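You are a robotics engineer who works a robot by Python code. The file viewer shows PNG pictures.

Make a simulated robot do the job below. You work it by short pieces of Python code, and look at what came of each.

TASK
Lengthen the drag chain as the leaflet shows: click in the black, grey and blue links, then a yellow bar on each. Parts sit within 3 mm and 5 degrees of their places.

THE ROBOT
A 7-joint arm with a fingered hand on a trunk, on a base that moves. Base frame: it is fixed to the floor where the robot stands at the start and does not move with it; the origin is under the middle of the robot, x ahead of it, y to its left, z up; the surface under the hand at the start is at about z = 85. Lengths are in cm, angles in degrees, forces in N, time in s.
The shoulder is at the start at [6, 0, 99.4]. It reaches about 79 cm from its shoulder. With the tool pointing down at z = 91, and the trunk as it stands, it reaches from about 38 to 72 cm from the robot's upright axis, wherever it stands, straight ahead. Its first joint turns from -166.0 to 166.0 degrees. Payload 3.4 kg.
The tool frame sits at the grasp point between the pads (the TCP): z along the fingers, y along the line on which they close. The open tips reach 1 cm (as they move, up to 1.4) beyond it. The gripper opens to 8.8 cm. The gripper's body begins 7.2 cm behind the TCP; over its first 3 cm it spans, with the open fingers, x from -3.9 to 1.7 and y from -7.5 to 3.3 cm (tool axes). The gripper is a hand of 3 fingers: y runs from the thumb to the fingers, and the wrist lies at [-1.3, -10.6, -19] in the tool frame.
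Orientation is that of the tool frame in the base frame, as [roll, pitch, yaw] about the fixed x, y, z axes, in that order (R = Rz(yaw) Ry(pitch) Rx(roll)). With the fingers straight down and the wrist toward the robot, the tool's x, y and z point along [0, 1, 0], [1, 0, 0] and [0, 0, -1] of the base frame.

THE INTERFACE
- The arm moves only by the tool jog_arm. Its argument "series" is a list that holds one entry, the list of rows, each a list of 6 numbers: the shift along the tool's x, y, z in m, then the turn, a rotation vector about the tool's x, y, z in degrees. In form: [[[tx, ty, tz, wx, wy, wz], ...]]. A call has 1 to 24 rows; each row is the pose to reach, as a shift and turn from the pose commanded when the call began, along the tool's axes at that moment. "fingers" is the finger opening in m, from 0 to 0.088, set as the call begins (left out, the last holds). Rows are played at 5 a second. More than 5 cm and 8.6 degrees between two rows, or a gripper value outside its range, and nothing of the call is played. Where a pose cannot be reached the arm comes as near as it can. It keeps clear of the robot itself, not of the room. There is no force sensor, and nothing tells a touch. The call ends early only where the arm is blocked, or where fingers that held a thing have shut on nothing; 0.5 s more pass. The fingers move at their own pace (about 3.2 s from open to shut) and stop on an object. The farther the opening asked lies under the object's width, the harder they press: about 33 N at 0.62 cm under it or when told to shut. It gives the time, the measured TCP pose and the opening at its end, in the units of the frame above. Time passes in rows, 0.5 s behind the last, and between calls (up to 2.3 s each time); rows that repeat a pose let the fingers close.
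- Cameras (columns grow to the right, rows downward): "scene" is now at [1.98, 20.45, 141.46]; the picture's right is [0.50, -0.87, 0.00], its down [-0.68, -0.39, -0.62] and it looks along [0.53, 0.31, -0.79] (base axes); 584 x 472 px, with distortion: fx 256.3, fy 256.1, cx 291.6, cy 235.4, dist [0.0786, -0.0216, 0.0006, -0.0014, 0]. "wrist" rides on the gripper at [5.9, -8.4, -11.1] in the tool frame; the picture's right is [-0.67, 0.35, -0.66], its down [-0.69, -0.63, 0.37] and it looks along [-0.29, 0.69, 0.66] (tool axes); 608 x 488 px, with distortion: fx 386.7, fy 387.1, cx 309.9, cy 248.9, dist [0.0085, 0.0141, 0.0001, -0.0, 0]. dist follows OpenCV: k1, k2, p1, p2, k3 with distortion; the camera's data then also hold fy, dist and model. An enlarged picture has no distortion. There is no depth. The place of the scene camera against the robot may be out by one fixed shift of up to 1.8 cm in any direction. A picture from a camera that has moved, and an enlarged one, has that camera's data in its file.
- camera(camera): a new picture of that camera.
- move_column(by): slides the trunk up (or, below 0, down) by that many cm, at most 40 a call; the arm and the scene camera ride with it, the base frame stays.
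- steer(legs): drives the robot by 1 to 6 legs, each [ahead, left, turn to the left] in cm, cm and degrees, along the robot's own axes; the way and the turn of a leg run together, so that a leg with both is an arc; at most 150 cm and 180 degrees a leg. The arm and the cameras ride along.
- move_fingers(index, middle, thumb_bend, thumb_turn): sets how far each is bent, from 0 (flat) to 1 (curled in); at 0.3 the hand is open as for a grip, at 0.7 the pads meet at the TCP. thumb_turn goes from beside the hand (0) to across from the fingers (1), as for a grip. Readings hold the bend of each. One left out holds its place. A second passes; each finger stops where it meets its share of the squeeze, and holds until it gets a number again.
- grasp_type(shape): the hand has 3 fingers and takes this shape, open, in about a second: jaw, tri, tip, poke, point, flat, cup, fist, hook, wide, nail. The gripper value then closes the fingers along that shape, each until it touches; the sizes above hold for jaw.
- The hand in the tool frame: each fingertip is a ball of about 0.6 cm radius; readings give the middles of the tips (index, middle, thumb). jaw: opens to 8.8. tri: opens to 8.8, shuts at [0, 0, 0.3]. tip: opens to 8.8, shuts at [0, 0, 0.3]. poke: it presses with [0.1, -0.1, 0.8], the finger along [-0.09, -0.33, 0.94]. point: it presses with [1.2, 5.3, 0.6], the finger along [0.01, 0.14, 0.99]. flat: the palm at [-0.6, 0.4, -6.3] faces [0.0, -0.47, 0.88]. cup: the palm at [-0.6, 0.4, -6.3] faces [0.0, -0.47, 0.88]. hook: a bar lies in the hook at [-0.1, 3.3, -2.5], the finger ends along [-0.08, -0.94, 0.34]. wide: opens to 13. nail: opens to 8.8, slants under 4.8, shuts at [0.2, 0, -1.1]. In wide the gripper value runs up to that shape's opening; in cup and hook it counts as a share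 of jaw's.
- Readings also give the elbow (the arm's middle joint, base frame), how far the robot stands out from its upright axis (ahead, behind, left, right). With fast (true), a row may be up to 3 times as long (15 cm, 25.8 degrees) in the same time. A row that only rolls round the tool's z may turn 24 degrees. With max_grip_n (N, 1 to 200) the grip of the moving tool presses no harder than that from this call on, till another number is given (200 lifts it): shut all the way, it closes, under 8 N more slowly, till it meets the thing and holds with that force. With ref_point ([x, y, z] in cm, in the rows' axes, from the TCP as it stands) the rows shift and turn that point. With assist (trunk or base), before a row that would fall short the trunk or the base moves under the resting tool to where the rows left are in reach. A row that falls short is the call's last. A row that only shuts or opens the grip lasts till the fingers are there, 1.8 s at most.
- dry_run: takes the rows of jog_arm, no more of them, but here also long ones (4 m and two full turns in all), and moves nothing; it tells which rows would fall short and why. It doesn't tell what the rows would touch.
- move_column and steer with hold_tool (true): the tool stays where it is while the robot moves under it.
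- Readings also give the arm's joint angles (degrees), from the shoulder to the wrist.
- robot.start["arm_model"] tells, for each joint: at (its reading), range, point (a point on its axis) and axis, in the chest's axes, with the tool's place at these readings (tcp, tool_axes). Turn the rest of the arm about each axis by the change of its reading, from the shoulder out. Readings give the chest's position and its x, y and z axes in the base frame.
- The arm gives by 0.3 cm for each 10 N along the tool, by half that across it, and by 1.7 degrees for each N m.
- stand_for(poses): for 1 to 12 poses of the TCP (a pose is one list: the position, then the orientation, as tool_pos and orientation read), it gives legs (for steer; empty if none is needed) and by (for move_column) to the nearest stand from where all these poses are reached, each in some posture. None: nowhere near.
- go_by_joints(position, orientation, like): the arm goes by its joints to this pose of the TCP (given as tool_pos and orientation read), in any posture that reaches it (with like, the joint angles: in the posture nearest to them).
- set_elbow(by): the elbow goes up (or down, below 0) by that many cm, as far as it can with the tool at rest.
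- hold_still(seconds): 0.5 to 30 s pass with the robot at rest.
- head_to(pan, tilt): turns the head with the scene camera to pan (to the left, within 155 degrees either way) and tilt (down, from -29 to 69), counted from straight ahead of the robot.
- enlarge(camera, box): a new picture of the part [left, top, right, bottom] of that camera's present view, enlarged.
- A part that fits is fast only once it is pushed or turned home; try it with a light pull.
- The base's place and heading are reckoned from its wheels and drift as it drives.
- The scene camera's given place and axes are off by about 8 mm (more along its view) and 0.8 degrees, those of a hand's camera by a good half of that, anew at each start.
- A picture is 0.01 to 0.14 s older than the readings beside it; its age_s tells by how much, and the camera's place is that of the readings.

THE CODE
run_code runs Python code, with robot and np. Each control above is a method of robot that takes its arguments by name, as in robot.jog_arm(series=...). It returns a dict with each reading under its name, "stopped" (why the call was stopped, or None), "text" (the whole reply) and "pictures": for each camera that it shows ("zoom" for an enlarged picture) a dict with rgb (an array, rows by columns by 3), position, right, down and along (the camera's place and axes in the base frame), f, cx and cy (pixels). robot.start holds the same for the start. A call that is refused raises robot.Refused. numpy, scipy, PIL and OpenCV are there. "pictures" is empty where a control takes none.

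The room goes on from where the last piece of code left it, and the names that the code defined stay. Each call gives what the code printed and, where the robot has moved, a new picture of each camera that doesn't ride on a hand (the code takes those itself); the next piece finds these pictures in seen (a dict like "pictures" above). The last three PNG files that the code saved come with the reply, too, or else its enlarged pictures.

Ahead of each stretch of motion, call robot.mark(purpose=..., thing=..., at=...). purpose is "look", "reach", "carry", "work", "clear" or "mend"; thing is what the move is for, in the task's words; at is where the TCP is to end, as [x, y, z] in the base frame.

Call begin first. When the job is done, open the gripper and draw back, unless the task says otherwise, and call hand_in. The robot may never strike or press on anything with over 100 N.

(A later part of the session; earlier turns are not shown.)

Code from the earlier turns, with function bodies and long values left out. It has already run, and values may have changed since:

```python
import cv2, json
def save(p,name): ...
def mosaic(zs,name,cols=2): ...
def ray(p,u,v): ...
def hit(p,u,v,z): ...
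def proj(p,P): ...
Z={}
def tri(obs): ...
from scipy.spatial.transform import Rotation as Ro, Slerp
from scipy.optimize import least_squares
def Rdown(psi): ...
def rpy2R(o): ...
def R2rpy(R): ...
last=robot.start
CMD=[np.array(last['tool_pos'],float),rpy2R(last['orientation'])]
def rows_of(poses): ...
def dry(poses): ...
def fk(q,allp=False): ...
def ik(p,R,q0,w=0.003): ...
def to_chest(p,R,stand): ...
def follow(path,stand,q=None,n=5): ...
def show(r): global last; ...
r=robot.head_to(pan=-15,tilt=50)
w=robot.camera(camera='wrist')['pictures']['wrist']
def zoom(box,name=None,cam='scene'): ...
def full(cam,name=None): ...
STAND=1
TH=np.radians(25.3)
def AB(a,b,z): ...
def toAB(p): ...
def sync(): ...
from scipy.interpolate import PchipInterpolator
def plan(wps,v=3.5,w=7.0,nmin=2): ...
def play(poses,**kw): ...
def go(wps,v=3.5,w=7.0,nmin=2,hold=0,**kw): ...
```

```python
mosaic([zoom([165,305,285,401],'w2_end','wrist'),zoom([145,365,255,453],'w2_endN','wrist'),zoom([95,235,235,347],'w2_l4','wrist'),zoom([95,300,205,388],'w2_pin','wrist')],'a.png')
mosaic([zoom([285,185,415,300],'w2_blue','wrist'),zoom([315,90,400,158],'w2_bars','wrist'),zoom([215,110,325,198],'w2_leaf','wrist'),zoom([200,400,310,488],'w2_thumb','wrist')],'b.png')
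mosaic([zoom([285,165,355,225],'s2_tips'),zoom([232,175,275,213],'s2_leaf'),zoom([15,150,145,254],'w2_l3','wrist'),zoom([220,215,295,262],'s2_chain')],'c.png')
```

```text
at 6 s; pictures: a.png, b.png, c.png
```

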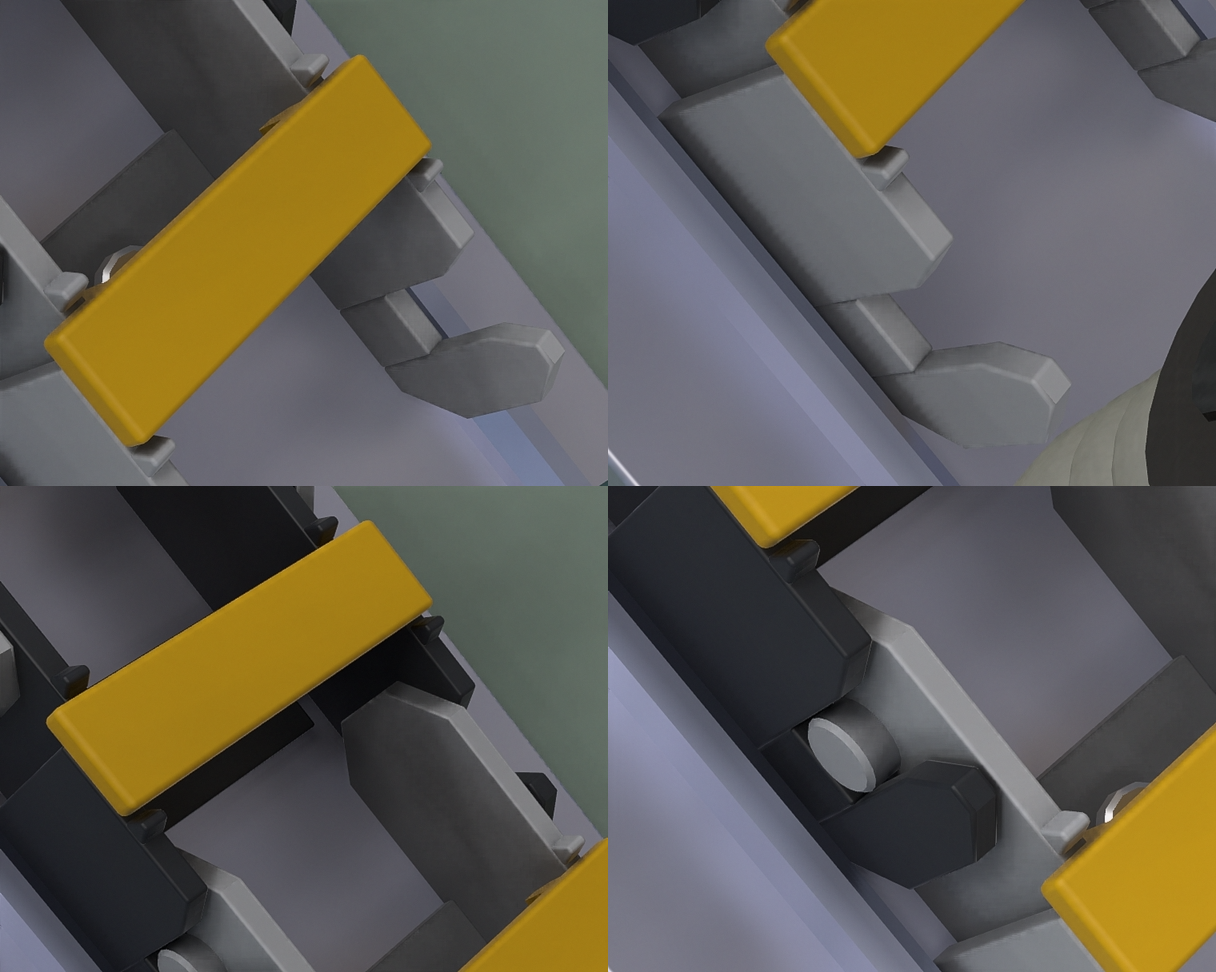

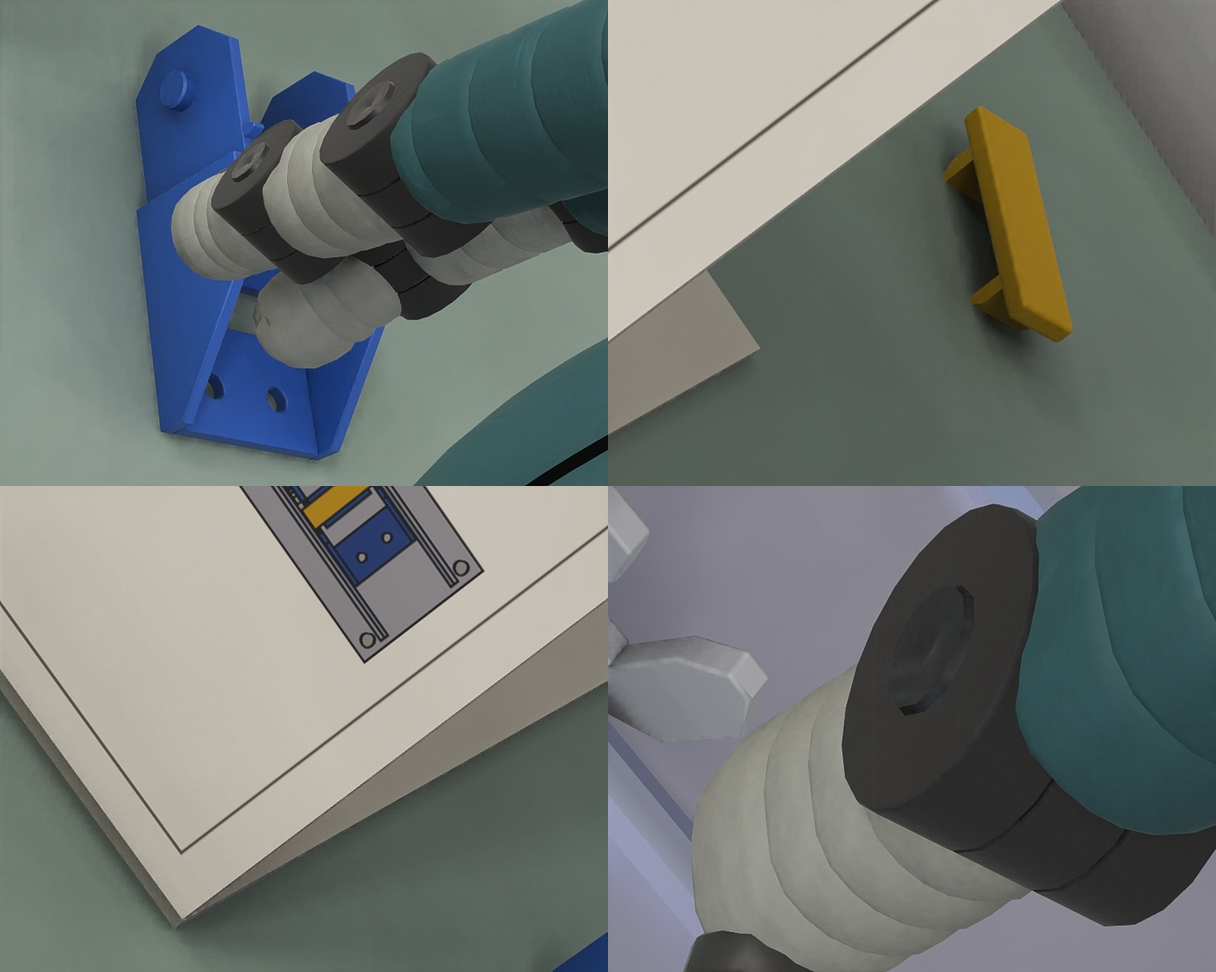

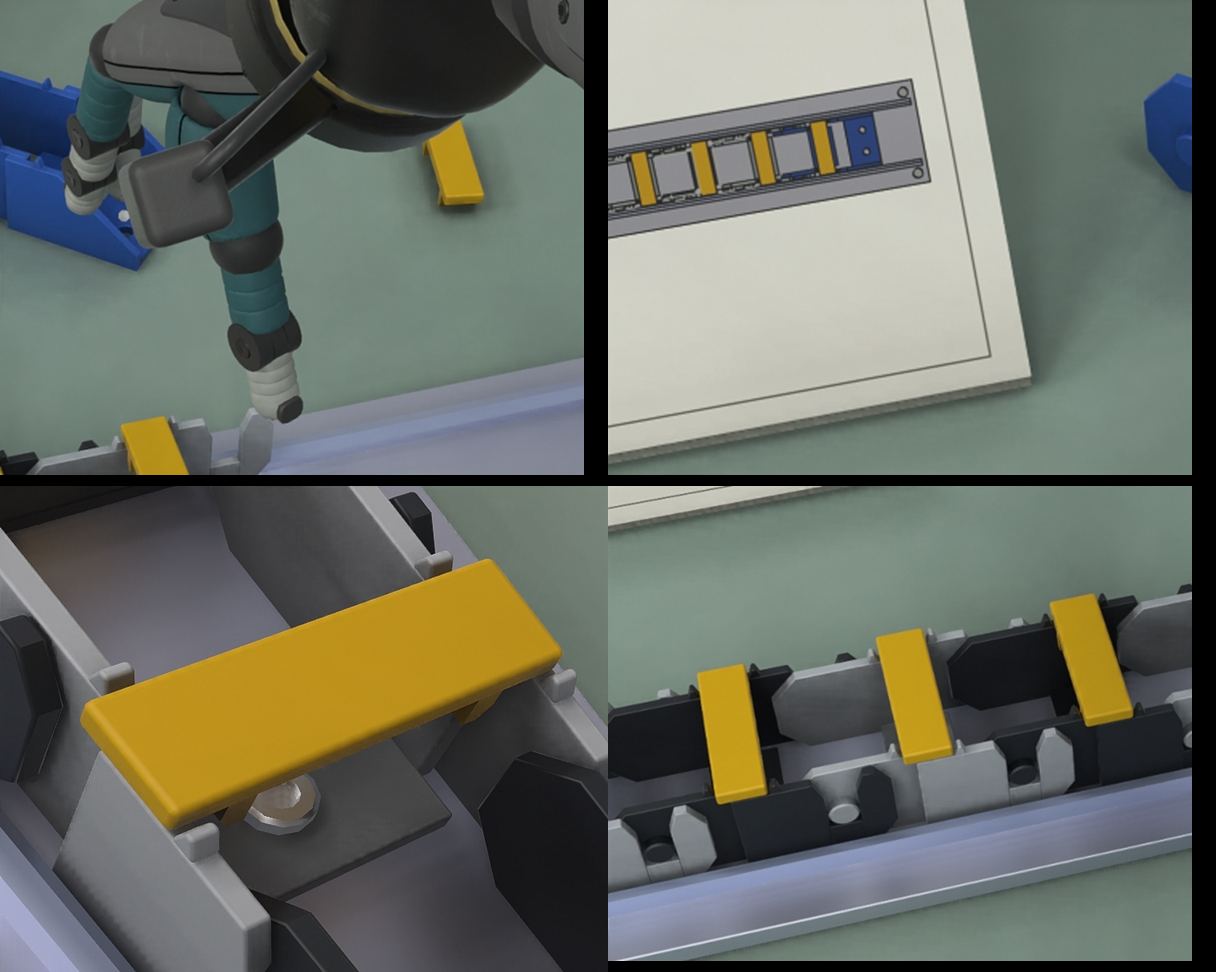

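```python
def T(*obs):
    X,e=tri([(Z[n],u,v) for n,u,v in obs]);print(toAB(X),e);return X
T(('w1_end',962-608,817-486),('w2_end',549,349),('s1_end',991-584,610-475))
T(('w1_end',962-608,817-486),('w2_end',549,349))
T(('w1_bars',228,416),('w2_bars',760-608,348))
T(('w1_blue',946-608,404),('w2_blue',277,399))
T(('w1_blue',768-608,97),('w2_blue',172,91))
T(('w2_leaf',181,853-486),('s2_leaf',990-608,356))
T(('w1_bars',420,215),('w2_bars',981-608,107))
for n in ('w1_tips','s1_tips','s2_tips'):
    z=Z[n];print(n,proj(z,z['tool'][0]+z['tips']@z['tool'][1].T))
```

```text
[53.63  0.74 90.26] [0.18, 0.41, 0.58]
[53.88  0.94 89.73] [0.06, 0.06]
[85.19 13.08 86.11] [0.09, 0.09]
[69.93  0.01 86.16] [0.07, 0.07]
[72.03  7.74 87.41] [0.06, 0.06]
[63.9  13.68 89.27] [0.02, 0.02]
[96.64 15.   87.12] [0.09, 0.09]
w1_tips [[ 166.16  210.35]
 [ 281.89  325.74]
 [-398.67 1478.67]]
s1_tips [[155.56 214.64]
 [203.61 206.78]
 [321.32 416.22]]
s2_tips [[ 50.77 217.45]
 [ 89.28 202.69]
 [228.06 414.44]]
at 6 s; pictures: none, as the robot has not moved
```

```python
pts={n:toAB(hit(Z['s1_black'],u,v,90)) for n,(u,v) in dict(tipL=(163,91),tipR=(373,52),inL=(143,249),inR=(332,211)).items()};print(pts)
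robot.mark(purpose='reach',thing='black link',at=AB(50,37,98).tolist())
ps=plan([(AB(50,37,98),Rdown(100))]);print(len(ps));
r=robot.dry_run(series=[rows_of(ps)]);print(r['text'])
if 'would fall short' not in r['text']:
    play(ps)
    save(full('wrist','w3'),'w.png');full('scene','s3');
```

```text
{'tipL': array([53.91, 46.23, 90.  ]), 'tipR': array([53.85, 41.24, 90.  ]), 'inL': array([49.07, 46.18, 90.  ]), 'inR': array([49.05, 41.91, 90.  ])}
11
every row is in reach
fingertips at the last pose, as now bent (base frame): [[28.0, 59.4, 97.8], [29.4, 59.7, 97.7], [30.3, 49.7, 97.9]]
{'stopped': None, 'time': 8.5, 'tool_pos': [29.47, 54.48, 98.1], 'orientation': [-179.9, 0.2, -169.8], 'finger_gap': 8.77, 'joint angles': [-22.3, 21.4, 6.7, 85.0, 31.0, 51.1, -61.8], 'robot x, y, heading': [1.21, 7.0, 25.6], 'chest position': [1.07, 7.17, 99.38]}
err ab [-0.07 -0.34  0.1 ] rot [ 0.1 -0.2 -0.2]
at 9 s; pictures: scene, w.png
```

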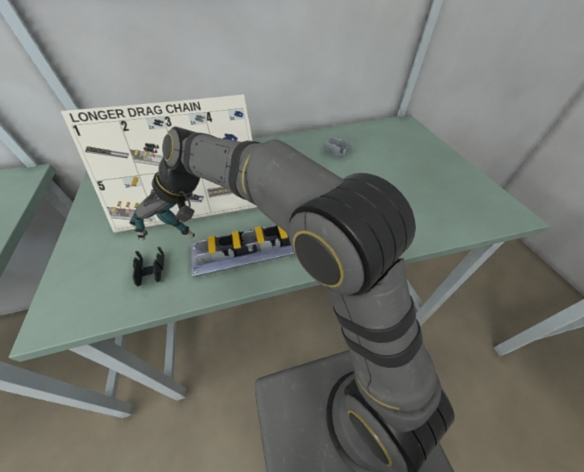

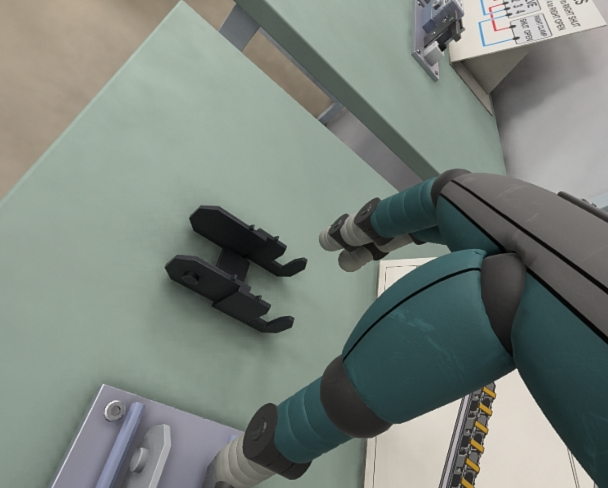

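```python
r=robot.camera(camera='wrist');print(r.keys(),r['text']);print(r['pictures']['wrist']['position'],Z['w3']['position'],Z['w2']['position'],Z['w2_end']['position'],Z['w1']['position'],Z['w1_end']['position'])
def gam(z,g=.6): return (255*(z['rgb']/255.)**g).astype(np.uint8)
mosaic([gam(zoom([150,198,320,340],'w3_black','wrist')),zoom([75,378,205,482],'w3_tray','wrist'),zoom([125,195,205,260],'s3_tips'),gam(zoom([120,242,178,290],'s3_black'))],'a.png')
for n in ('w1','w2','w3'):
    z=Z[n];p,R=z['tool'];print(R.T@(z['position']-p),(R.T@np.array([z['right'],z['down'],z['along']]).T).T.round(4).tolist())
```

```text
dict_keys(['stopped', 'text', 'taken', 'pictures']) taken
[ 25.2   45.2  109.05] [ 25.2   45.2  109.05] [ 31.55  25.6  112.15] [ 31.55  25.6  112.15] [ 40.24  20.55 122.28] [ 40.24  20.55 122.28]
[  5.73  -8.56 -11.05] [[-0.6694, 0.3505, -0.6551], [-0.6873, -0.627, 0.3668], [-0.2822, 0.6958, 0.6605]]
[  5.84  -8.48 -11.2 ] [[-0.6693, 0.3473, -0.6568], [-0.6861, -0.6282, 0.3669], [-0.2851, 0.6963, 0.6588]]
[  5.81  -8.4  -10.96] [[-0.6713, 0.3488, -0.6539], [-0.6855, -0.6278, 0.3689], [-0.282, 0.6958, 0.6606]]
at 9 s; pictures: a.png
```

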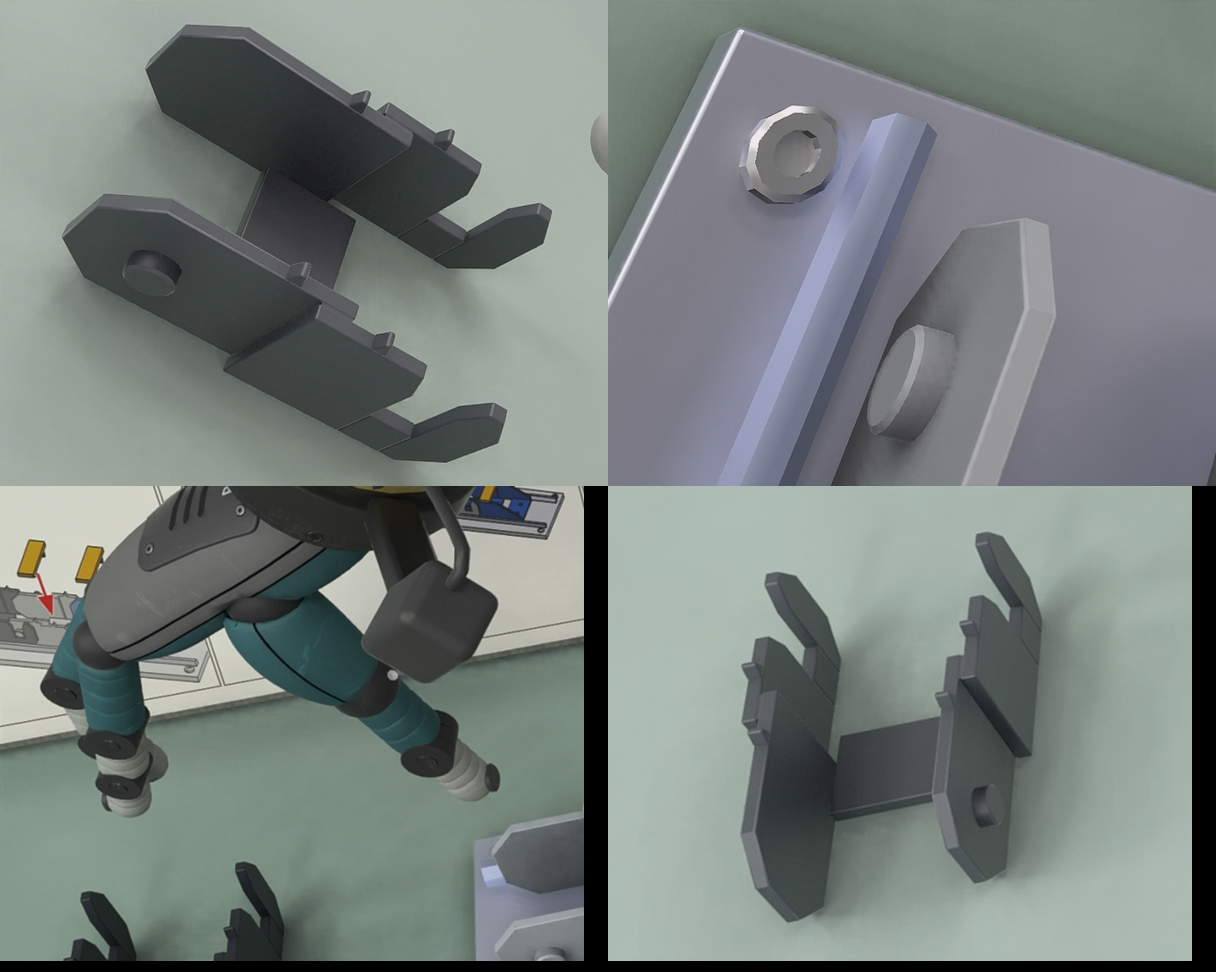

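```python
D=dict(P=5.6,H=3.2,r=1.6,c=.9,ui=3.3,uo=2.6,g=.5,ch=.25,ch2=.7,hs=1.1,vi0=1.9,vi1=2.25,vo0=2.3,vo1=2.65,vp=2.65,ul1=2.,ul2=4.,hl=.35,r2=1.6,c2=.8,BL=2.65,BW=.75,BT=.4)
def MP(D,n,s):
    P,H,r,c,g=D['P'],D['H'],D['r'],D['c'],D['g']
    if n=='pin': return np.array([0,s*D['vp'],H/2])
    if n=='lug1': return np.array([D['ul1'],s*(D['vi0']+D['vi1'])/2,H+D['hl']])
    if n=='lug2': return np.array([D['ul2'],s*(D['vo0']+D['vo1'])/2,H+D['hl']])
    if n=='tip': return np.array([P+(g+D['ch']+D['r2']-D['c2'])/2,s*(D['vo0']+D['vo1'])/2,H])
    if n in('barA','barB'): return np.array([(D['ul1']+D['ul2'])/2+(-1 if n=='barA' else 1)*D['BW'],s*D['BL'],H+D['BT']])
    k,f=n[:-1],n[-1]
    I=dict(n0=(-r+c,0),n1=(-r,c),n2=(-r,H-c),n3=(-r+c,H),n4=(D['ui'],H),n5=(D['ui'],0))
    if k in I: return np.array([I[k][0],s*D['vi0' if f=='i' else 'vi1'],I[k][1]])
    r,c=D['r2'],D['c2']
    O=dict(o0=(D['uo'],0),o1=(D['uo'],H),o2=(P-g-D['ch'],H),g0=(P-g,0),g1=(P+g,0),g2=(P-g,D['hs']),g3=(P+g,D['hs']),t0=(P+r-c,0),t1=(P+r,c),t2=(P+r,H-c))
    return np.array([O[k][0],s*D['vo0' if f=='i' else 'vo1'],O[k][1]])
OBS=[]
def add(view,obj,s,off=(0,0),sig=2,**pts):
    for n,(u,v) in pts.items(): OBS.append((view,obj,n,s,u-off[0],v-off[1],sig))
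add('w3_black','black',-1,n1o=(62,238),n0o=(82,274),n2o=(99,207),n3o=(169,212),n2i=(104,195),n3i=(174,200),n4i=(358,307),pin=(150,280),o0o=(224,369),o1o=(318,318),o1i=(322,305),o2i=(426,365),o2o=(424,378),g0o=(338,430),g1o=(380,451),g2o=(370,415),g3o=(411,437),t0o=(398,461),t1o=(445,462),t2o=(500,441),tip=(499,412),lug1=(306,269),lug2=(392,339))
add('w3_black','black',1,n1i=(146,69),n0i=(162,111),n2i=(181,35),n3i=(245,38),n4i=(411,143),n5i=(329,202),n2o=(186,25),n3o=(249,28),g0i=(398,237),g1i=(434,258),t0i=(449,267),t1i=(494,268),t2i=(545,242),tip=(545,211),o1o=(388,103),o2o=(481,165),lug1=(367,95),lug2=(452,134))
add('s3_black','black',-1,(608,486),tip=(982,538),lug2=(964,624),lug1=(940,698),n3i=(932,794),n3o=(945,792),n2i=(948,849),n2o=(959,847),n1i=(976,883),n1o=(988,880),n0o=(1004,869),pin=(994,804),o0o=(1031,754),o1o=(974,677),o1i=(961,679))
add('s3_black','black',1,(608,486),tip=(771,578),lug2=(747,666),lug1=(753,736),n3o=(741,834),n3i=(754,832),n2o=(757,888),n2i=(770,886),n1o=(788,922),n1i=(800,920),n0i=(823,906))
add('w2_end','L5',1,tip=(549,349),lug2=(434,168),lug1=(316,64),g0i=(341,311),g1i=(386,367),g2i=(384,297),g3i=(428,353),t1i=(468,418),t2i=(541,401),o2i=(459,247),o2o=(473,233),barA=(360,52),barB=(434,146))
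add('w2_end','L5',-1,lug1=(76,284),lug2=(163,448),barA=(55,338),barB=(146,445))
add('w2_endN','L5',-1,(608,0),o0o=(662,120),g0o=(818,308),g1o=(874,376),g2o=(857,302),g3o=(914,370),t0o=(904,414),t1o=(965,447),t2o=(1046,441),tip=(1052,380),o2o=(935,257),o2i=(953,239))
add('w2_pin','L5',-1,(608,486),pin=(839,755),n3o=(897,643),n3i=(917,626),lug1=(1076,821))
add('w1_end','L5',1,(608,486),tip=(956,813),lug2=(735,644),g0i=(776,805),g1i=(851,858),o2i=(805,726),o2o=(826,706),barB=(727,621))
add('s1_end','L5',1,(584,475),tip=(991,609),lug1=(794,648),lug2=(875,621))
add('s1_end','L5',-1,(584,475),tip=(1060,760),o0o=(879,889),pin=(770,873),g0o=(993,866),g1o=(1034,857),lug1=(844,778),lug2=(937,774))
add('w2_l3','L3',-1,(0,486),lug1=(117,669),lug2=(203,833));add('w2_l3','L3',1,(0,486),lug1=(441,557),lug2=(565,675))
add('w3_tray','L1',-1,(608,0),pin=(894,379),n3o=(1025,309),n3i=(1055,316),n2o=(1022,219),n2i=(1048,226))
add('s1_trayL','L1',-1,(0,475),pin=(231,741),lug1=(291,650),lug2=(385,644),tip=(516,627));add('s1_trayL','L1',1,(0,475),lug1=(283,514),lug2=(372,485))
add('end','L5',1,(584,0),tip=(1017,148));add('end','L5',-1,(584,0),tip=(1042,317),pin=(720,347));add('s_trayL','L1',-1,(0,486),pin=(197,738))
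add('black','black',1,tip=(222,73));add('black','black',-1,tip=(413,87))
def addp(name,*obs):
    for v,u_,v_ in obs: OBS.append((v,'pt',name,0,u_,v_,2))
addp('scLN',('w3_tray',797-608,153),('s1_trayL',170,845-475),('s_trayL',126,813-486))
addp('coLN',('w3_tray',740-608,29),('s1_trayL',129,903-475),('s_trayL',83,849-486))
addp('scRF',('s_trayR',293,95),('w_trayR',783-608,95),('s1_trayR',859-584,118))
addp('scRN',('s_trayR',397,354),('w_trayR',647-608,384),('s1_trayR',1009-584,324))
addp('leafB',('w1_bars',228,416),('w2_bars',760-608,348))
addp('hole',('w1_blue',946-608,404),('w2_blue',277,399),('s1_blue',1027-608,276),('blue',411,789-475))
addp('bpin',('w1_blue',768-608,97),('w2_blue',172,91),('s1_blue',736-608,239),('blue',110,677-475))
addp('leafC',('w2_leaf',181,853-486),('s2_leaf',990-608,356))
addp('gtip',('grey',1066-584,711-475),('w_top',1139-608,497-486))
add('w1_tips','tip',0,sig=5,**{'0':(187,238),'1':(303,366)})
add('s1_tips','tip',0,sig=3,**{'0':(201,177),'1':(254,171),'2':(386,380)})
add('s2_tips','tip',0,sig=3,**{'0':(82,198),'2':(276,398)})
add('s3_tips','tip',0,(0,486),sig=3,**{'0':(128,795),'1':(147,762),'2':(471,778)})
def camR(z):
    U,_,Vt=np.linalg.svd(np.array([z['right'],z['down'],z['along']]).T);return U@Vt
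MW_t=np.array([5.87,-8.44,-11.08]);MW_R=Ro.from_matrix([Z[n]['tool'][1].T@camR(Z[n]) for n in('w1','w2','w3')]+[Rdown(0).T@camR(Z['w_top'])]).mean().as_matrix()
def tool_from_cam(z):
    R=camR(z)@MW_R.T;return np.array(z['position'])-R@MW_t,R
def vkey(z): return (z['cam'],)+tuple(np.round(z['position'],2))
def Rz(a): return Ro.from_euler('z',a,degrees=True).as_matrix()
def rv(a): return Ro.from_rotvec(np.radians(np.array(a,float))).as_matrix()
PAR={'D':np.array(list(D.values())),'wrist':np.zeros(6),'scene':np.zeros(6),'st0':np.zeros(3),'zt':np.array([86.]),'black':np.r_[AB(47,44,0)[:2],24.],'chain':np.r_[AB(51.4,7.5,86.6),-64.7]}
def BA(fixD=False,verbose=True):
    for o in OBS:
        z=Z[o[0]];PAR.setdefault(vkey(z),np.zeros(6))
        if z['stand']!=1: PAR.setdefault('st%d'%z['stand'],np.zeros(3))
        if o[1]=='pt' and o[2] not in PAR: PAR[o[2]]=tri([(Z[q[0]],q[4],q[5]) for q in OBS if q[2]==o[2]])[0]
    keys=list(PAR);idx=np.cumsum([0]+[len(PAR[k]) for k in keys])
    views=sorted(set(o[0] for o in OBS));CR={v:camR(Z[v]) for v in views}
    def f(x):
        p={k:x[idx[i]:idx[i+1]] for i,k in enumerate(keys)};d=dict(zip(D,p['D']));C={}
        for v in views:
            z=Z[v];m=p[z['cam']];n=p[vkey(z)];R=CR[v];t=z['position']+R@m[:3]+n[:3];R=R@rv(m[3:]+n[3:])
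            C[v]=(t,R,)
            if z['stand']!=1:
                s_=p['st%d'%z['stand']];Q=Rz(s_[2]);t=Q@t+[s_[0],s_[1],0];R=Q@R
            C[v]+=(t,R)
        RC={k:Rz(p[k][-1]) for k in('chain','black','grey','blue') if k in p}
        res=[]
        for v,obj,n,s_,u,w_,sig in OBS:
            z=Z[v];t,R=C[v][2:]
            if obj=='pt': X=p[n]
            elif obj=='tip':
                tp,tR=tool_from_cam(z) if z['cam']=='wrist' else z['tool'];X=tp+tR@z['tips'][int(n)];t,R=C[v][:2]
            elif obj[0]=='L': X=p['chain'][:3]+RC['chain']@(MP(d,n,s_)+[(int(obj[1])-5)*d['P'],0,0])
            else: X=np.r_[p[obj][:2],p['zt']]+RC[obj]@MP(d,n,s_)
            c=R.T@(X-t);res+=[(z['f']*c[0]/c[2]+z['cx']-u)/sig,(z['f']*c[1]/c[2]+z['cy']-w_)/sig]
        for k in keys:
            if isinstance(k,tuple): res+=list(p[k]/[.05,.05,.05,.08,.08,.08])
            elif k[:2]=='st': res+=list(p[k]/[1,1,1])
        res+=list(p['wrist']/[.3,.3,.4,.35,.35,.35])+list(p['scene']/[1,1,1.2,.6,.6,.6])+list((p['D']-np.array(list(D.values())))/1.)
        return np.array(res)
    r=least_squares(f,np.concatenate([PAR[k] for k in keys]),loss='soft_l1',f_scale=2)
    sd=np.sqrt(np.diag(np.linalg.pinv(r.jac.T@r.jac)))
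    for i,k in enumerate(keys):
        PAR[k]=r.x[idx[i]:idx[i+1]]
        if verbose and k!='D': print(k,PAR[k],'+-',sd[idx[i]:idx[i+1]])
    D.update(zip(list(D),PAR['D']));print({k:round(float(v),3) for k,v in D.items()})
    e=r.fun[:2*len(OBS)].reshape(-1,2);print('rms',np.sqrt((e**2).mean()))
    for o,ee in zip(OBS,e):
        if np.linalg.norm(ee)>2: print(o,ee*o[-1])
BA();print(toAB(PAR['chain'][:3]),toAB(PAR['black']))
```

```text
wrist [-0.12 -0.21  0.4  -0.16 -0.1   0.48] +- [0.05 0.07 0.17 0.14 0.12 0.08]
scene [-1.04  0.45  1.63  0.23 -0.13  0.7 ] +- [0.16 0.15 0.09 0.14 0.13 0.09]
st0 [ 0.16 -0.19  0.67] +- [0.11 0.13 0.12]
zt [85.28] +- [0.22]
black [24.75 61.32 24.34] +- [0.09 0.17 0.15]
chain [ 43.22  29.54  86.   -65.04] +- [0.15 0.05 0.22 0.09]
('wrist', np.float64(25.2), np.float64(45.2), np.float64(109.05)) [-0.02 -0.02 -0.01 -0.01  0.01  0.01] +- [0.05 0.05 0.05 0.07 0.07 0.07]
('scene', np.float64(-1.85), np.float64(20.58), np.float64(141.77)) [0.02 0.   0.   0.03 0.   0.05] +- [0.05 0.05 0.05 0.06 0.06 0.08]
('wrist', np.float64(31.55), np.float64(25.6), np.float64(112.15)) [ 0.03  0.01 -0.   -0.02 -0.04 -0.04] +- [0.04 0.04 0.04 0.06 0.07 0.07]
('wrist', np.float64(40.24), np.float64(20.55), np.float64(122.28)) [-0.01 -0.01  0.    0.02  0.03  0.05] +- [0.04 0.04 0.04 0.07 0.07 0.08]
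('scene', np.float64(-1.84), np.float64(20.51), np.float64(141.78)) [-0.02  0.    0.01 -0.03 -0.01 -0.06] +- [0.05 0.05 0.04 0.05 0.06 0.07]
('scene', np.float64(1.98), np.float64(20.45), np.float64(141.46)) [-0. -0. -0.  0.  0. -0.] +- [0.05 0.05 0.04 0.06 0.07 0.07]
scLN [28.63 51.4  85.95] +- [0.11 0.13 0.25]
coLN [27.24 51.94 85.51] +- [0.1  0.14 0.25]
scRF [59.66  4.1  86.07] +- [0.25 0.11 0.25]
('wrist', np.float64(41.17), np.float64(-4.55), np.float64(122.28)) [ 0.  0.  0.  0. -0. -0.] +- [0.05 0.05 0.05 0.08 0.08 0.08]
scRN [52.2   0.61 86.06] +- [0.21 0.12 0.24]
leafB [72.25 48.78 85.4 ] +- [0.36 0.21 0.3 ]
hole [63.72 30.2  85.43] +- [0.28 0.08 0.28]
bpin [62.36 38.2  86.78] +- [0.26 0.11 0.26]
leafC [54.52 41.58 86.3 ] +- [0.4  0.24 0.45]
('scene', np.float64(-1.86), np.float64(20.51), np.float64(141.77)) [-0.   -0.   -0.01  0.   -0.    0.02] +- [0.05 0.05 0.05 0.06 0.06 0.08]
gtip [89.67 15.94 88.83] +- [0.48 0.13 0.32]
{'P': 6.005, 'H': 3.43, 'r': 1.587, 'c': 0.908, 'ui': 3.39, 'uo': 2.628, 'g': 0.527, 'ch': 0.359, 'ch2': 0.7, 'hs': 1.073, 'vi0': 1.97, 'vi1': 2.253, 'vo0': 2.378, 'vo1': 2.659, 'vp': 2.669, 'ul1': 1.919, 'ul2': 4.016, 'hl': 0.399, 'r2': 1.717, 'c2': 0.682, 'BL': 2.676, 'BW': 0.801, 'BT': 0.463}
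rms 0.882229378059283
('w3_black', 'black', 'n0o', -1, 82, 274, 2) [4.23 1.16]
('w3_black', 'black', 'n5i', 1, 329, 202, 2) [-7.46  3.1 ]
('w3_black', 'black', 't1i', 1, 494, 268, 2) [-2.96  3.49]
('w2_end', 'L5', 'tip', 1, 549, 349, 2) [-0.46 -4.1 ]
('w2_end', 'L5', 't1i', 1, 468, 418, 2) [-5.02  3.91]
('w2_end', 'L5', 't2i', 1, 541, 401, 2) [5.44 1.1 ]
('w2_endN', 'L5', 't0o', -1, 296, 414, 2) [-4.55 -5.92]
('w2_endN', 'L5', 't2o', -1, 438, 441, 2) [7.39 2.43]
('w2_pin', 'L5', 'pin', -1, 231, 269, 2) [4.87 1.63]
('w2_pin', 'L5', 'n3o', -1, 289, 157, 2) [-3.33  3.17]
('w1_end', 'L5', 'tip', 1, 348, 327, 2) [-4.22  0.55]
('w1_end', 'L5', 'g0i', 1, 168, 319, 2) [4.08 1.62]
('s1_end', 'L5', 'o0o', -1, 295, 414, 2) [-0.71  4.58]
('w1_tips', 'tip', '0', 0, 187, 238, 5) [-0.21 10.99]
('s1_tips', 'tip', '2', 0, 386, 380, 3) [-5.6  -3.03]
[51.7   8.24 86.  ] [48.58 44.86 24.34]
at 9 s; pictures: none, as the robot has not moved
```

```python
def linkpt(pose,X): # pose x,y,z,yaw
    return np.array(pose[:3])+Rz(pose[3])@np.array(X,float)
bk=np.r_[PAR['black'][:2],PAR['zt'],PAR['black'][2]]
g=linkpt(bk,[3.6,0,6.2]);print(g)
robot.mark(purpose='reach',thing='black link',at=g.tolist())
go([(g,Rdown(bk[3]+90))],v=2.5,fingers=0.068)
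print(last['fingertips'],last['bend'])
```

```text
[28.03 62.8  91.48]
{'stopped': None, 'time': 11.0, 'tool_pos': [27.9, 62.77, 91.46], 'orientation': [179.8, -0.1, -155.5], 'finger_gap': 6.59, 'joint angles': [-27.0, 44.9, 10.5, 60.9, 27.9, 55.8, -68.2], 'robot x, y, heading': [1.21, 7.0, 25.6], 'chest position': [1.08, 7.19, 99.38]}
err ab [-0.13  0.03 -0.02] rot [-0.2   0.1  -0.16]
[[0.5, 3.98, 0.32], [-0.83, 3.98, 0.31], [0.03, -4.04, 0.14]] [0.39, 0.39, 0.4, 0.99]
at 11 s; pictures: scene
```

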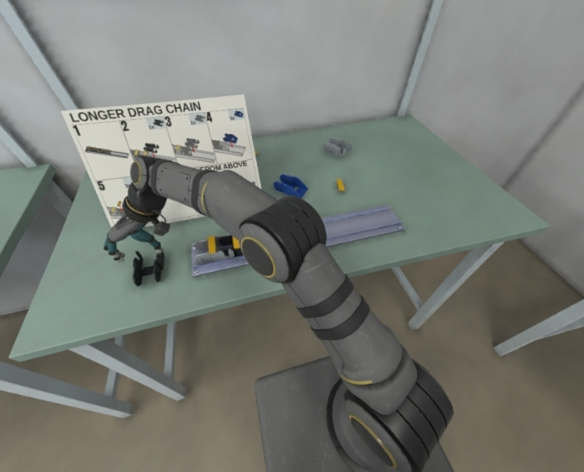

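```python
def corr(z):
    z=dict(z);m=PAR[z['cam']];R=camR(z);n=PAR.get(vkey(z),np.zeros(6))
    t=z['position']+R@m[:3]+n[:3];R=R@rv(m[3:]+n[3:])
    z.update(position=t,right=R[:,0],down=R[:,1],along=R[:,2]);return z
def zat(P,half,name=None,cam='scene'):
    f=corr(full(cam));u,v=proj(f,P)[0];h,w=f['rgb'].shape[:2]
    u=np.clip(u,half,w-half);v=np.clip(v,half*.8,h-half*.8)
    return zoom([u-half,v-half*.8,u+half,v+half*.8],name,cam)
save(full('wrist','w4'),'w.png')
mosaic([gam(zat(linkpt(bk,[3,0,1.7]),115,'w4_black','wrist')),gam(zat(CMD[0]+[0,0,-1],38,'s4_tips'))],'a.png')
print(tool_from_cam(Z['w4'])[0]-CMD[0])
```

```text
[-0.03 -0.09 -0.05]
at 11 s; pictures: w.png, a.png
```

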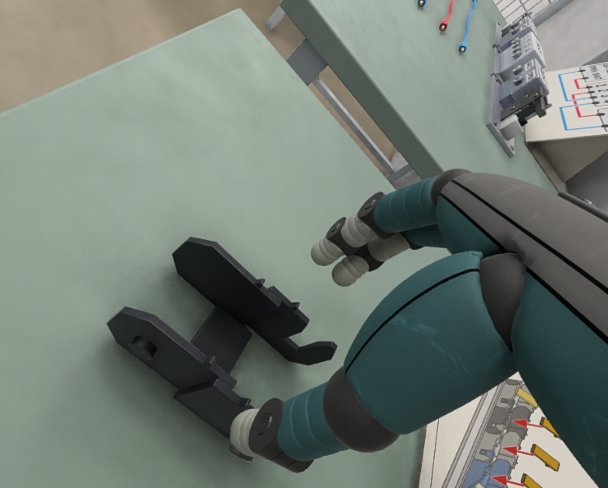

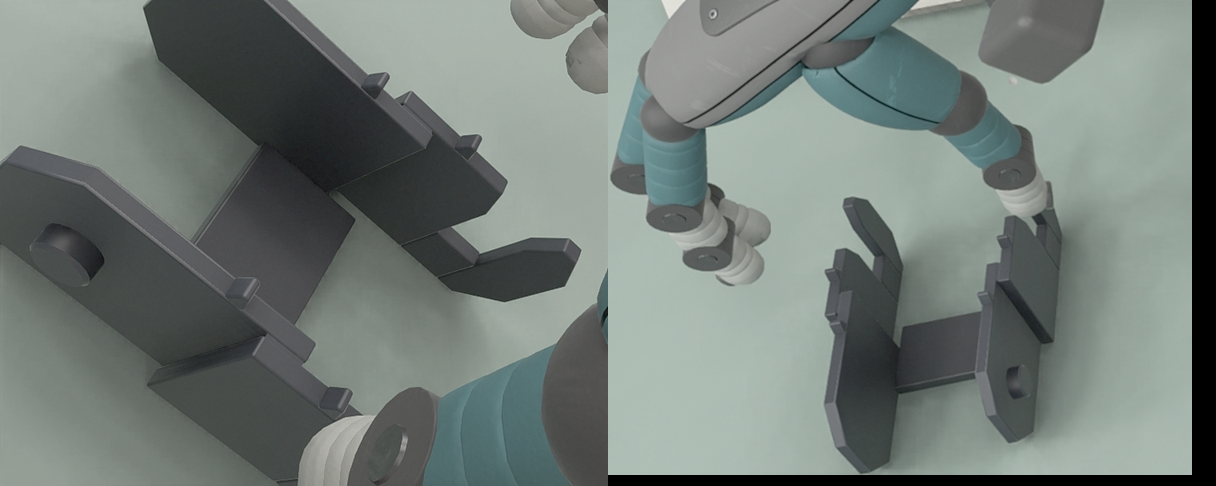

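```python
add('w4_black','black',-1,n2o=(11,162),n2i=(21,146),n3o=(87,183),n3i=(96,166),pin=(59,261),lug1=(249,285),lug2=(342,395),n4i=(315,346),o1i=(263,337),o1o=(254,357),o0o=(148,384))
add('w4_black','black',1,n1i=(145,22),lug1=(381,78),lug2=(472,141),n4i=(426,146),o1o=(410,92),o2o=(507,179),g0i=(401,246),g1i=(438,277),g2i=(438,233),g3i=(474,264),tip=(574,246),t1i=(506,301))
add('s4_tips','black',-1,(608,0),lug1=(982,295),lug2=(1001,249),n3i=(976,369),n3o=(986,367),n1i=(1012,443),n1o=(1021,441),pin=(1023,381),o0o=(1053,341))
add('s4_tips','black',1,(608,0),tip=(849,202),lug2=(830,271),lug1=(833,326),n3o=(824,405),n3i=(835,403),n1o=(861,473),n1i=(871,472))
add('s4_tips','tip',0,(608,0),sig=4,**{'0':(744,265),'1':(751,226)})
add('w4_black','tip',0,sig=5,**{'0':(548,1),'1':(603,57)})
BA(verbose=False);print(PAR['wrist'],PAR['scene'],PAR['zt'],PAR['black'],PAR['chain'])
def prism(poly,v0,v1):
    n=len(poly);V=np.array([[u,v,w] for v in(v0,v1) for u,w in poly])
    F=[list(range(n)),list(range(n,2*n))]+[[i,(i+1)%n,n+(i+1)%n,n+i] for i in range(n)]
    c=V.mean(0);N=[]
    for f in F:
        nn=np.cross(V[f[1]]-V[f[0]],V[f[2]]-V[f[0]]);nn/=np.linalg.norm(nn)
        if nn@(V[f[0]]-c)<0: nn=-nn
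        N.append(np.r_[nn,nn@V[f[0]]])
    E=[(i,(i+1)%n) for i in range(n)]+[(n+i,n+(i+1)%n) for i in range(n)]+([(i,n+i) for i in range(n)] if n<10 else [])
    return V,np.array(N),E
def link_model(kind='link'):
    d=D;P,H,r,c,g=d['P'],d['H'],d['r'],d['c'],d['g'];M=[]
    for s_ in(-1,1):
        M.append(prism([(-r+c,0),(-r,c),(-r,H-c),(-r+c,H),(d['ui'],H),(d['ui'],0)],s_*d['vi0'],s_*d['vi1']))
        M.append(prism([(.47*np.cos(t),H/2+.47*np.sin(t)) for t in np.arange(16)*np.pi/8],s_*d['vi1'],s_*d['vp']))
        o=(s_*d['vo0'],s_*d['vo1'])
        if kind=='link':
            M.append(prism([(d['uo'],0),(d['uo'],H),(P-g-d['ch'],H),(P-g,H-d['ch2']),(P-g,0)],*o))
            M.append(prism([(P-g,0),(P-g,d['hs']),(P+g,d['hs']),(P+g,0)],*o))
            M.append(prism([(P+g,0),(P+g,H-d['ch2']),(P+g+d['ch'],H),(P+g+d['ch']+.25,H),(P+1.68,H-.88),(P+1.68,.88),(P+.95,0)],*o))
        else: M.append(prism([(d['uo'],0),(d['uo'],H),(d.get('ub',4.7),H),(d.get('ue',8.),.5),(d.get('ue',8.),0)],*o))
        for u,vv in((d['ul1'],(s_*d['vi0'],s_*d['vi1'])),(d['ul2'],o)):
            M.append(prism([(u-.15,H),(u-.05,H+d['hl']),(u+.05,H+d['hl']),(u+.15,H)],*vv))
    return M
def samples(M,step=.15):
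    S=[];Tn=[]
    for V,N,E in M:
        for i,j in E:
            L=np.linalg.norm(V[j]-V[i]);n=max(1,int(L/step))
            for t in (np.arange(n)+.5)/n: S.append(V[i]+t*(V[j]-V[i]));Tn.append((V[j]-V[i])/L)
    return np.array(S),np.array(Tn)
def visible(M,S,o):
    vis=np.ones(len(S),bool);d=o-S
    for V,N,E in M:
        num=(N[:,3]-.004)[None]-S@N[:,:3].T;den=d@N[:,:3].T
        with np.errstate(divide='ignore',invalid='ignore'): t=num/den
        t0=np.where(den<0,t,-np.inf).max(1);t1=np.where(den>0,t,np.inf).min(1)
        vis&=~(np.maximum(t0,0)<np.minimum(t1,1))
    return vis
def overlay(z,items,g=.6,scale=1):
    zc=corr(z);im=cv2.resize(gam(z,g),None,fx=scale,fy=scale,interpolation=cv2.INTER_CUBIC)
    for M,t,R,col in items:
        S,_=samples(M,.06);S=S[visible(M,S,R.T@(zc['position']-t))]
        for u,v in (proj(zc,t+S@R.T)+.5)*scale-.5:
            if 0<=u<im.shape[1]-1 and 0<=v<im.shape[0]-1: im[int(round(v)),int(round(u))]=col
    return im
LM=link_model()
bk=np.r_[PAR['black'][:2],PAR['zt'],PAR['black'][2]]
mosaic([overlay(Z['w4_black'],[(LM,bk[:3],Rz(bk[3]),(255,255,0))]),overlay(Z['s4_tips'],[(LM,bk[:3],Rz(bk[3]),(255,255,0))])]+[overlay(Z[n],[(LM,PAR['chain'][:3],Rz(PAR['chain'][3]),(255,0,0))],1) for n in('w2_end','w2_endN')],'a.png')
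```

```text
{'P': 6.042, 'H': 3.477, 'r': 1.583, 'c': 0.905, 'ui': 3.411, 'uo': 2.645, 'g': 0.53, 'ch': 0.365, 'ch2': 0.7, 'hs': 1.103, 'vi0': 1.99, 'vi1': 2.266, 'vo0': 2.391, 'vo1': 2.675, 'vp': 2.672, 'ul1': 1.927, 'ul2': 4.032, 'hl': 0.393, 'r2': 1.734, 'c2': 0.702, 'BL': 2.69, 'BW': 0.808, 'BT': 0.464}
rms 1.0303308010183359
('w3_black', 'black', 'n0o', -1, 82, 274, 2) [4.21 1.42]
('w3_black', 'black', 'n5i', 1, 329, 202, 2) [-7.61  3.15]
('w3_black', 'black', 't1i', 1, 494, 268, 2) [-2.66  3.73]
('w2_end', 'L5', 'tip', 1, 549, 349, 2) [-0.03 -4.06]
('w2_end', 'L5', 't1i', 1, 468, 418, 2) [-4.45  4.43]
('w2_end', 'L5', 't2i', 1, 541, 401, 2) [5.64 1.79]
('w2_end', 'L5', 'barA', -1, 55, 338, 2) [ 0.11 -4.37]
('w2_endN', 'L5', 't0o', -1, 296, 414, 2) [-5.35 -6.49]
('w2_endN', 'L5', 't2o', -1, 438, 441, 2) [7.39 3.  ]
('w2_pin', 'L5', 'pin', -1, 231, 269, 2) [5.97 0.99]
('w2_pin', 'L5', 'n3o', -1, 289, 157, 2) [-2.65  3.56]
('w2_pin', 'L5', 'n3i', -1, 309, 140, 2) [-1.6  4.4]
('w1_end', 'L5', 'g0i', 1, 168, 319, 2) [4.46 2.22]
('s1_end', 'L5', 'o0o', -1, 295, 414, 2) [-0.69  5.07]
('w3_tray', 'L1', 'n3i', -1, 447, 316, 2) [-3.92  1.25]
('s1_trayL', 'L1', 'lug2', 1, 372, 10, 2) [-3.97 -1.1 ]
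('s1_tips', 'tip', '2', 0, 386, 380, 3) [-5.79 -2.87]
('w4_black', 'black', 'n2o', -1, 11, 162, 2) [-2.62 -3.04]
('w4_black', 'black', 'lug2', -1, 342, 395, 2) [2.4  3.79]
('w4_black', 'black', 'n1i', 1, 145, 22, 2) [ -2.64 -16.09]
('w4_black', 'black', 't1i', 1, 506, 301, 2) [-5.34  2.83]
('s4_tips', 'black', 'lug2', -1, 393, 249, 2) [  1.11 -11.65]
('s4_tips', 'black', 'n3i', -1, 368, 369, 2) [0.54 4.12]
('s4_tips', 'black', 'n3o', -1, 378, 367, 2) [0.2  4.12]
[-0.1  -0.17  0.61 -0.12 -0.2   0.46] [-0.98  0.35  1.56  0.1  -0.17  0.63] [84.89] [24.78 61.54 24.34] [ 43.4   29.57  85.67 -64.98]
at 11 s; pictures: a.png
```

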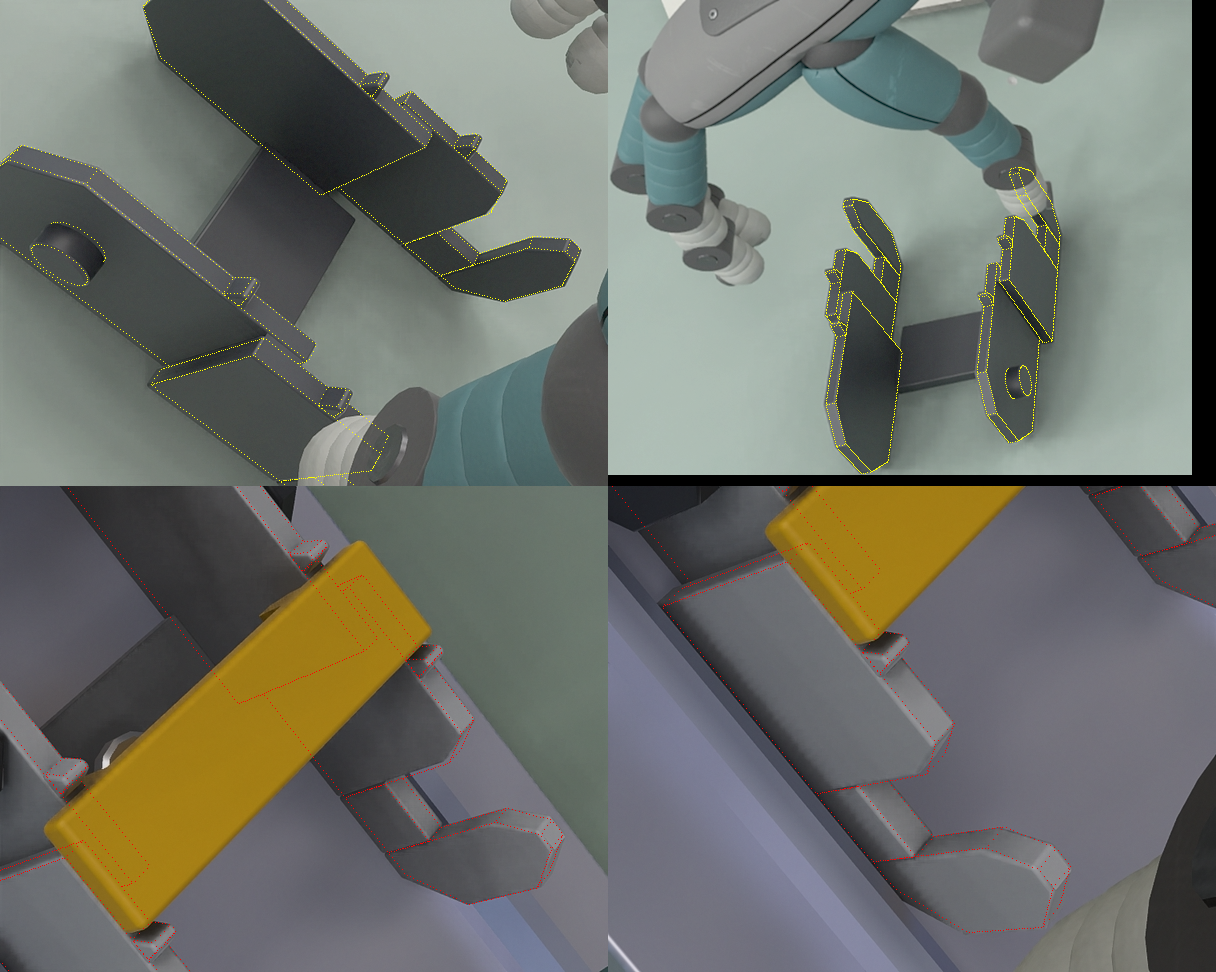

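```python
OBS[:]=[o for o in OBS if o[:4] not in [('w4_black','black','n1i',1),('s4_tips','black','lug2',-1),('w3_black','black','n5i',1)] and o[2][:2] not in('t0','t1','t2')]
g=linkpt(bk,[3.65,-0.05,0]);g[2]=87.65
robot.mark(purpose='reach',thing='black link',at=g.tolist())
go([(g,Rdown(bk[3]+90))],v=1.5)
play([tuple(CMD)]*3,fingers=0.044,max_grip_n=30)
print(last['fingertips'],last['bend'])
save(full('wrist','w5'),'w.png')
mosaic([gam(zat(linkpt(bk,[2.5,0,1.7]),150,'w5_black','wrist')),gam(zat(CMD[0]+[0,0,0],38,'s5_tips'))],'a.png')
```

```text
{'stopped': None, 'time': 12.2, 'tool_pos': [28.2, 62.76, 87.7], 'orientation': [179.8, -0.1, -155.5], 'finger_gap': 6.59, 'joint angles': [-26.0, 47.7, 11.6, 63.6, 28.6, 51.3, -71.5], 'robot x, y, heading': [1.21, 7.0, 25.6], 'chest position': [1.0, 7.12, 99.33]}
err ab [-0.04 -0.25  0.05] rot [-0.2   0.1  -0.16]
{'stopped': None, 'time': 14.0, 'tool_pos': [28.22, 62.77, 87.69], 'orientation': [179.8, -0.1, -155.5], 'finger_gap': 4.78, 'joint angles': [-26.0, 47.7, 11.6, 63.6, 28.7, 51.3, -71.5], 'robot x, y, heading': [1.21, 7.0, 25.6], 'chest position': [1.0, 7.12, 99.33]}
err ab [-0.02 -0.25  0.04] rot [-0.2   0.1  -0.16]
[[0.49, 2.99, 0.37], [-0.98, 3.19, 0.41], [-0.02, -3.18, 0.35]] [0.48, 0.47, 0.48, 1.0]
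at 14 s; pictures: scene, w.png, a.png
```

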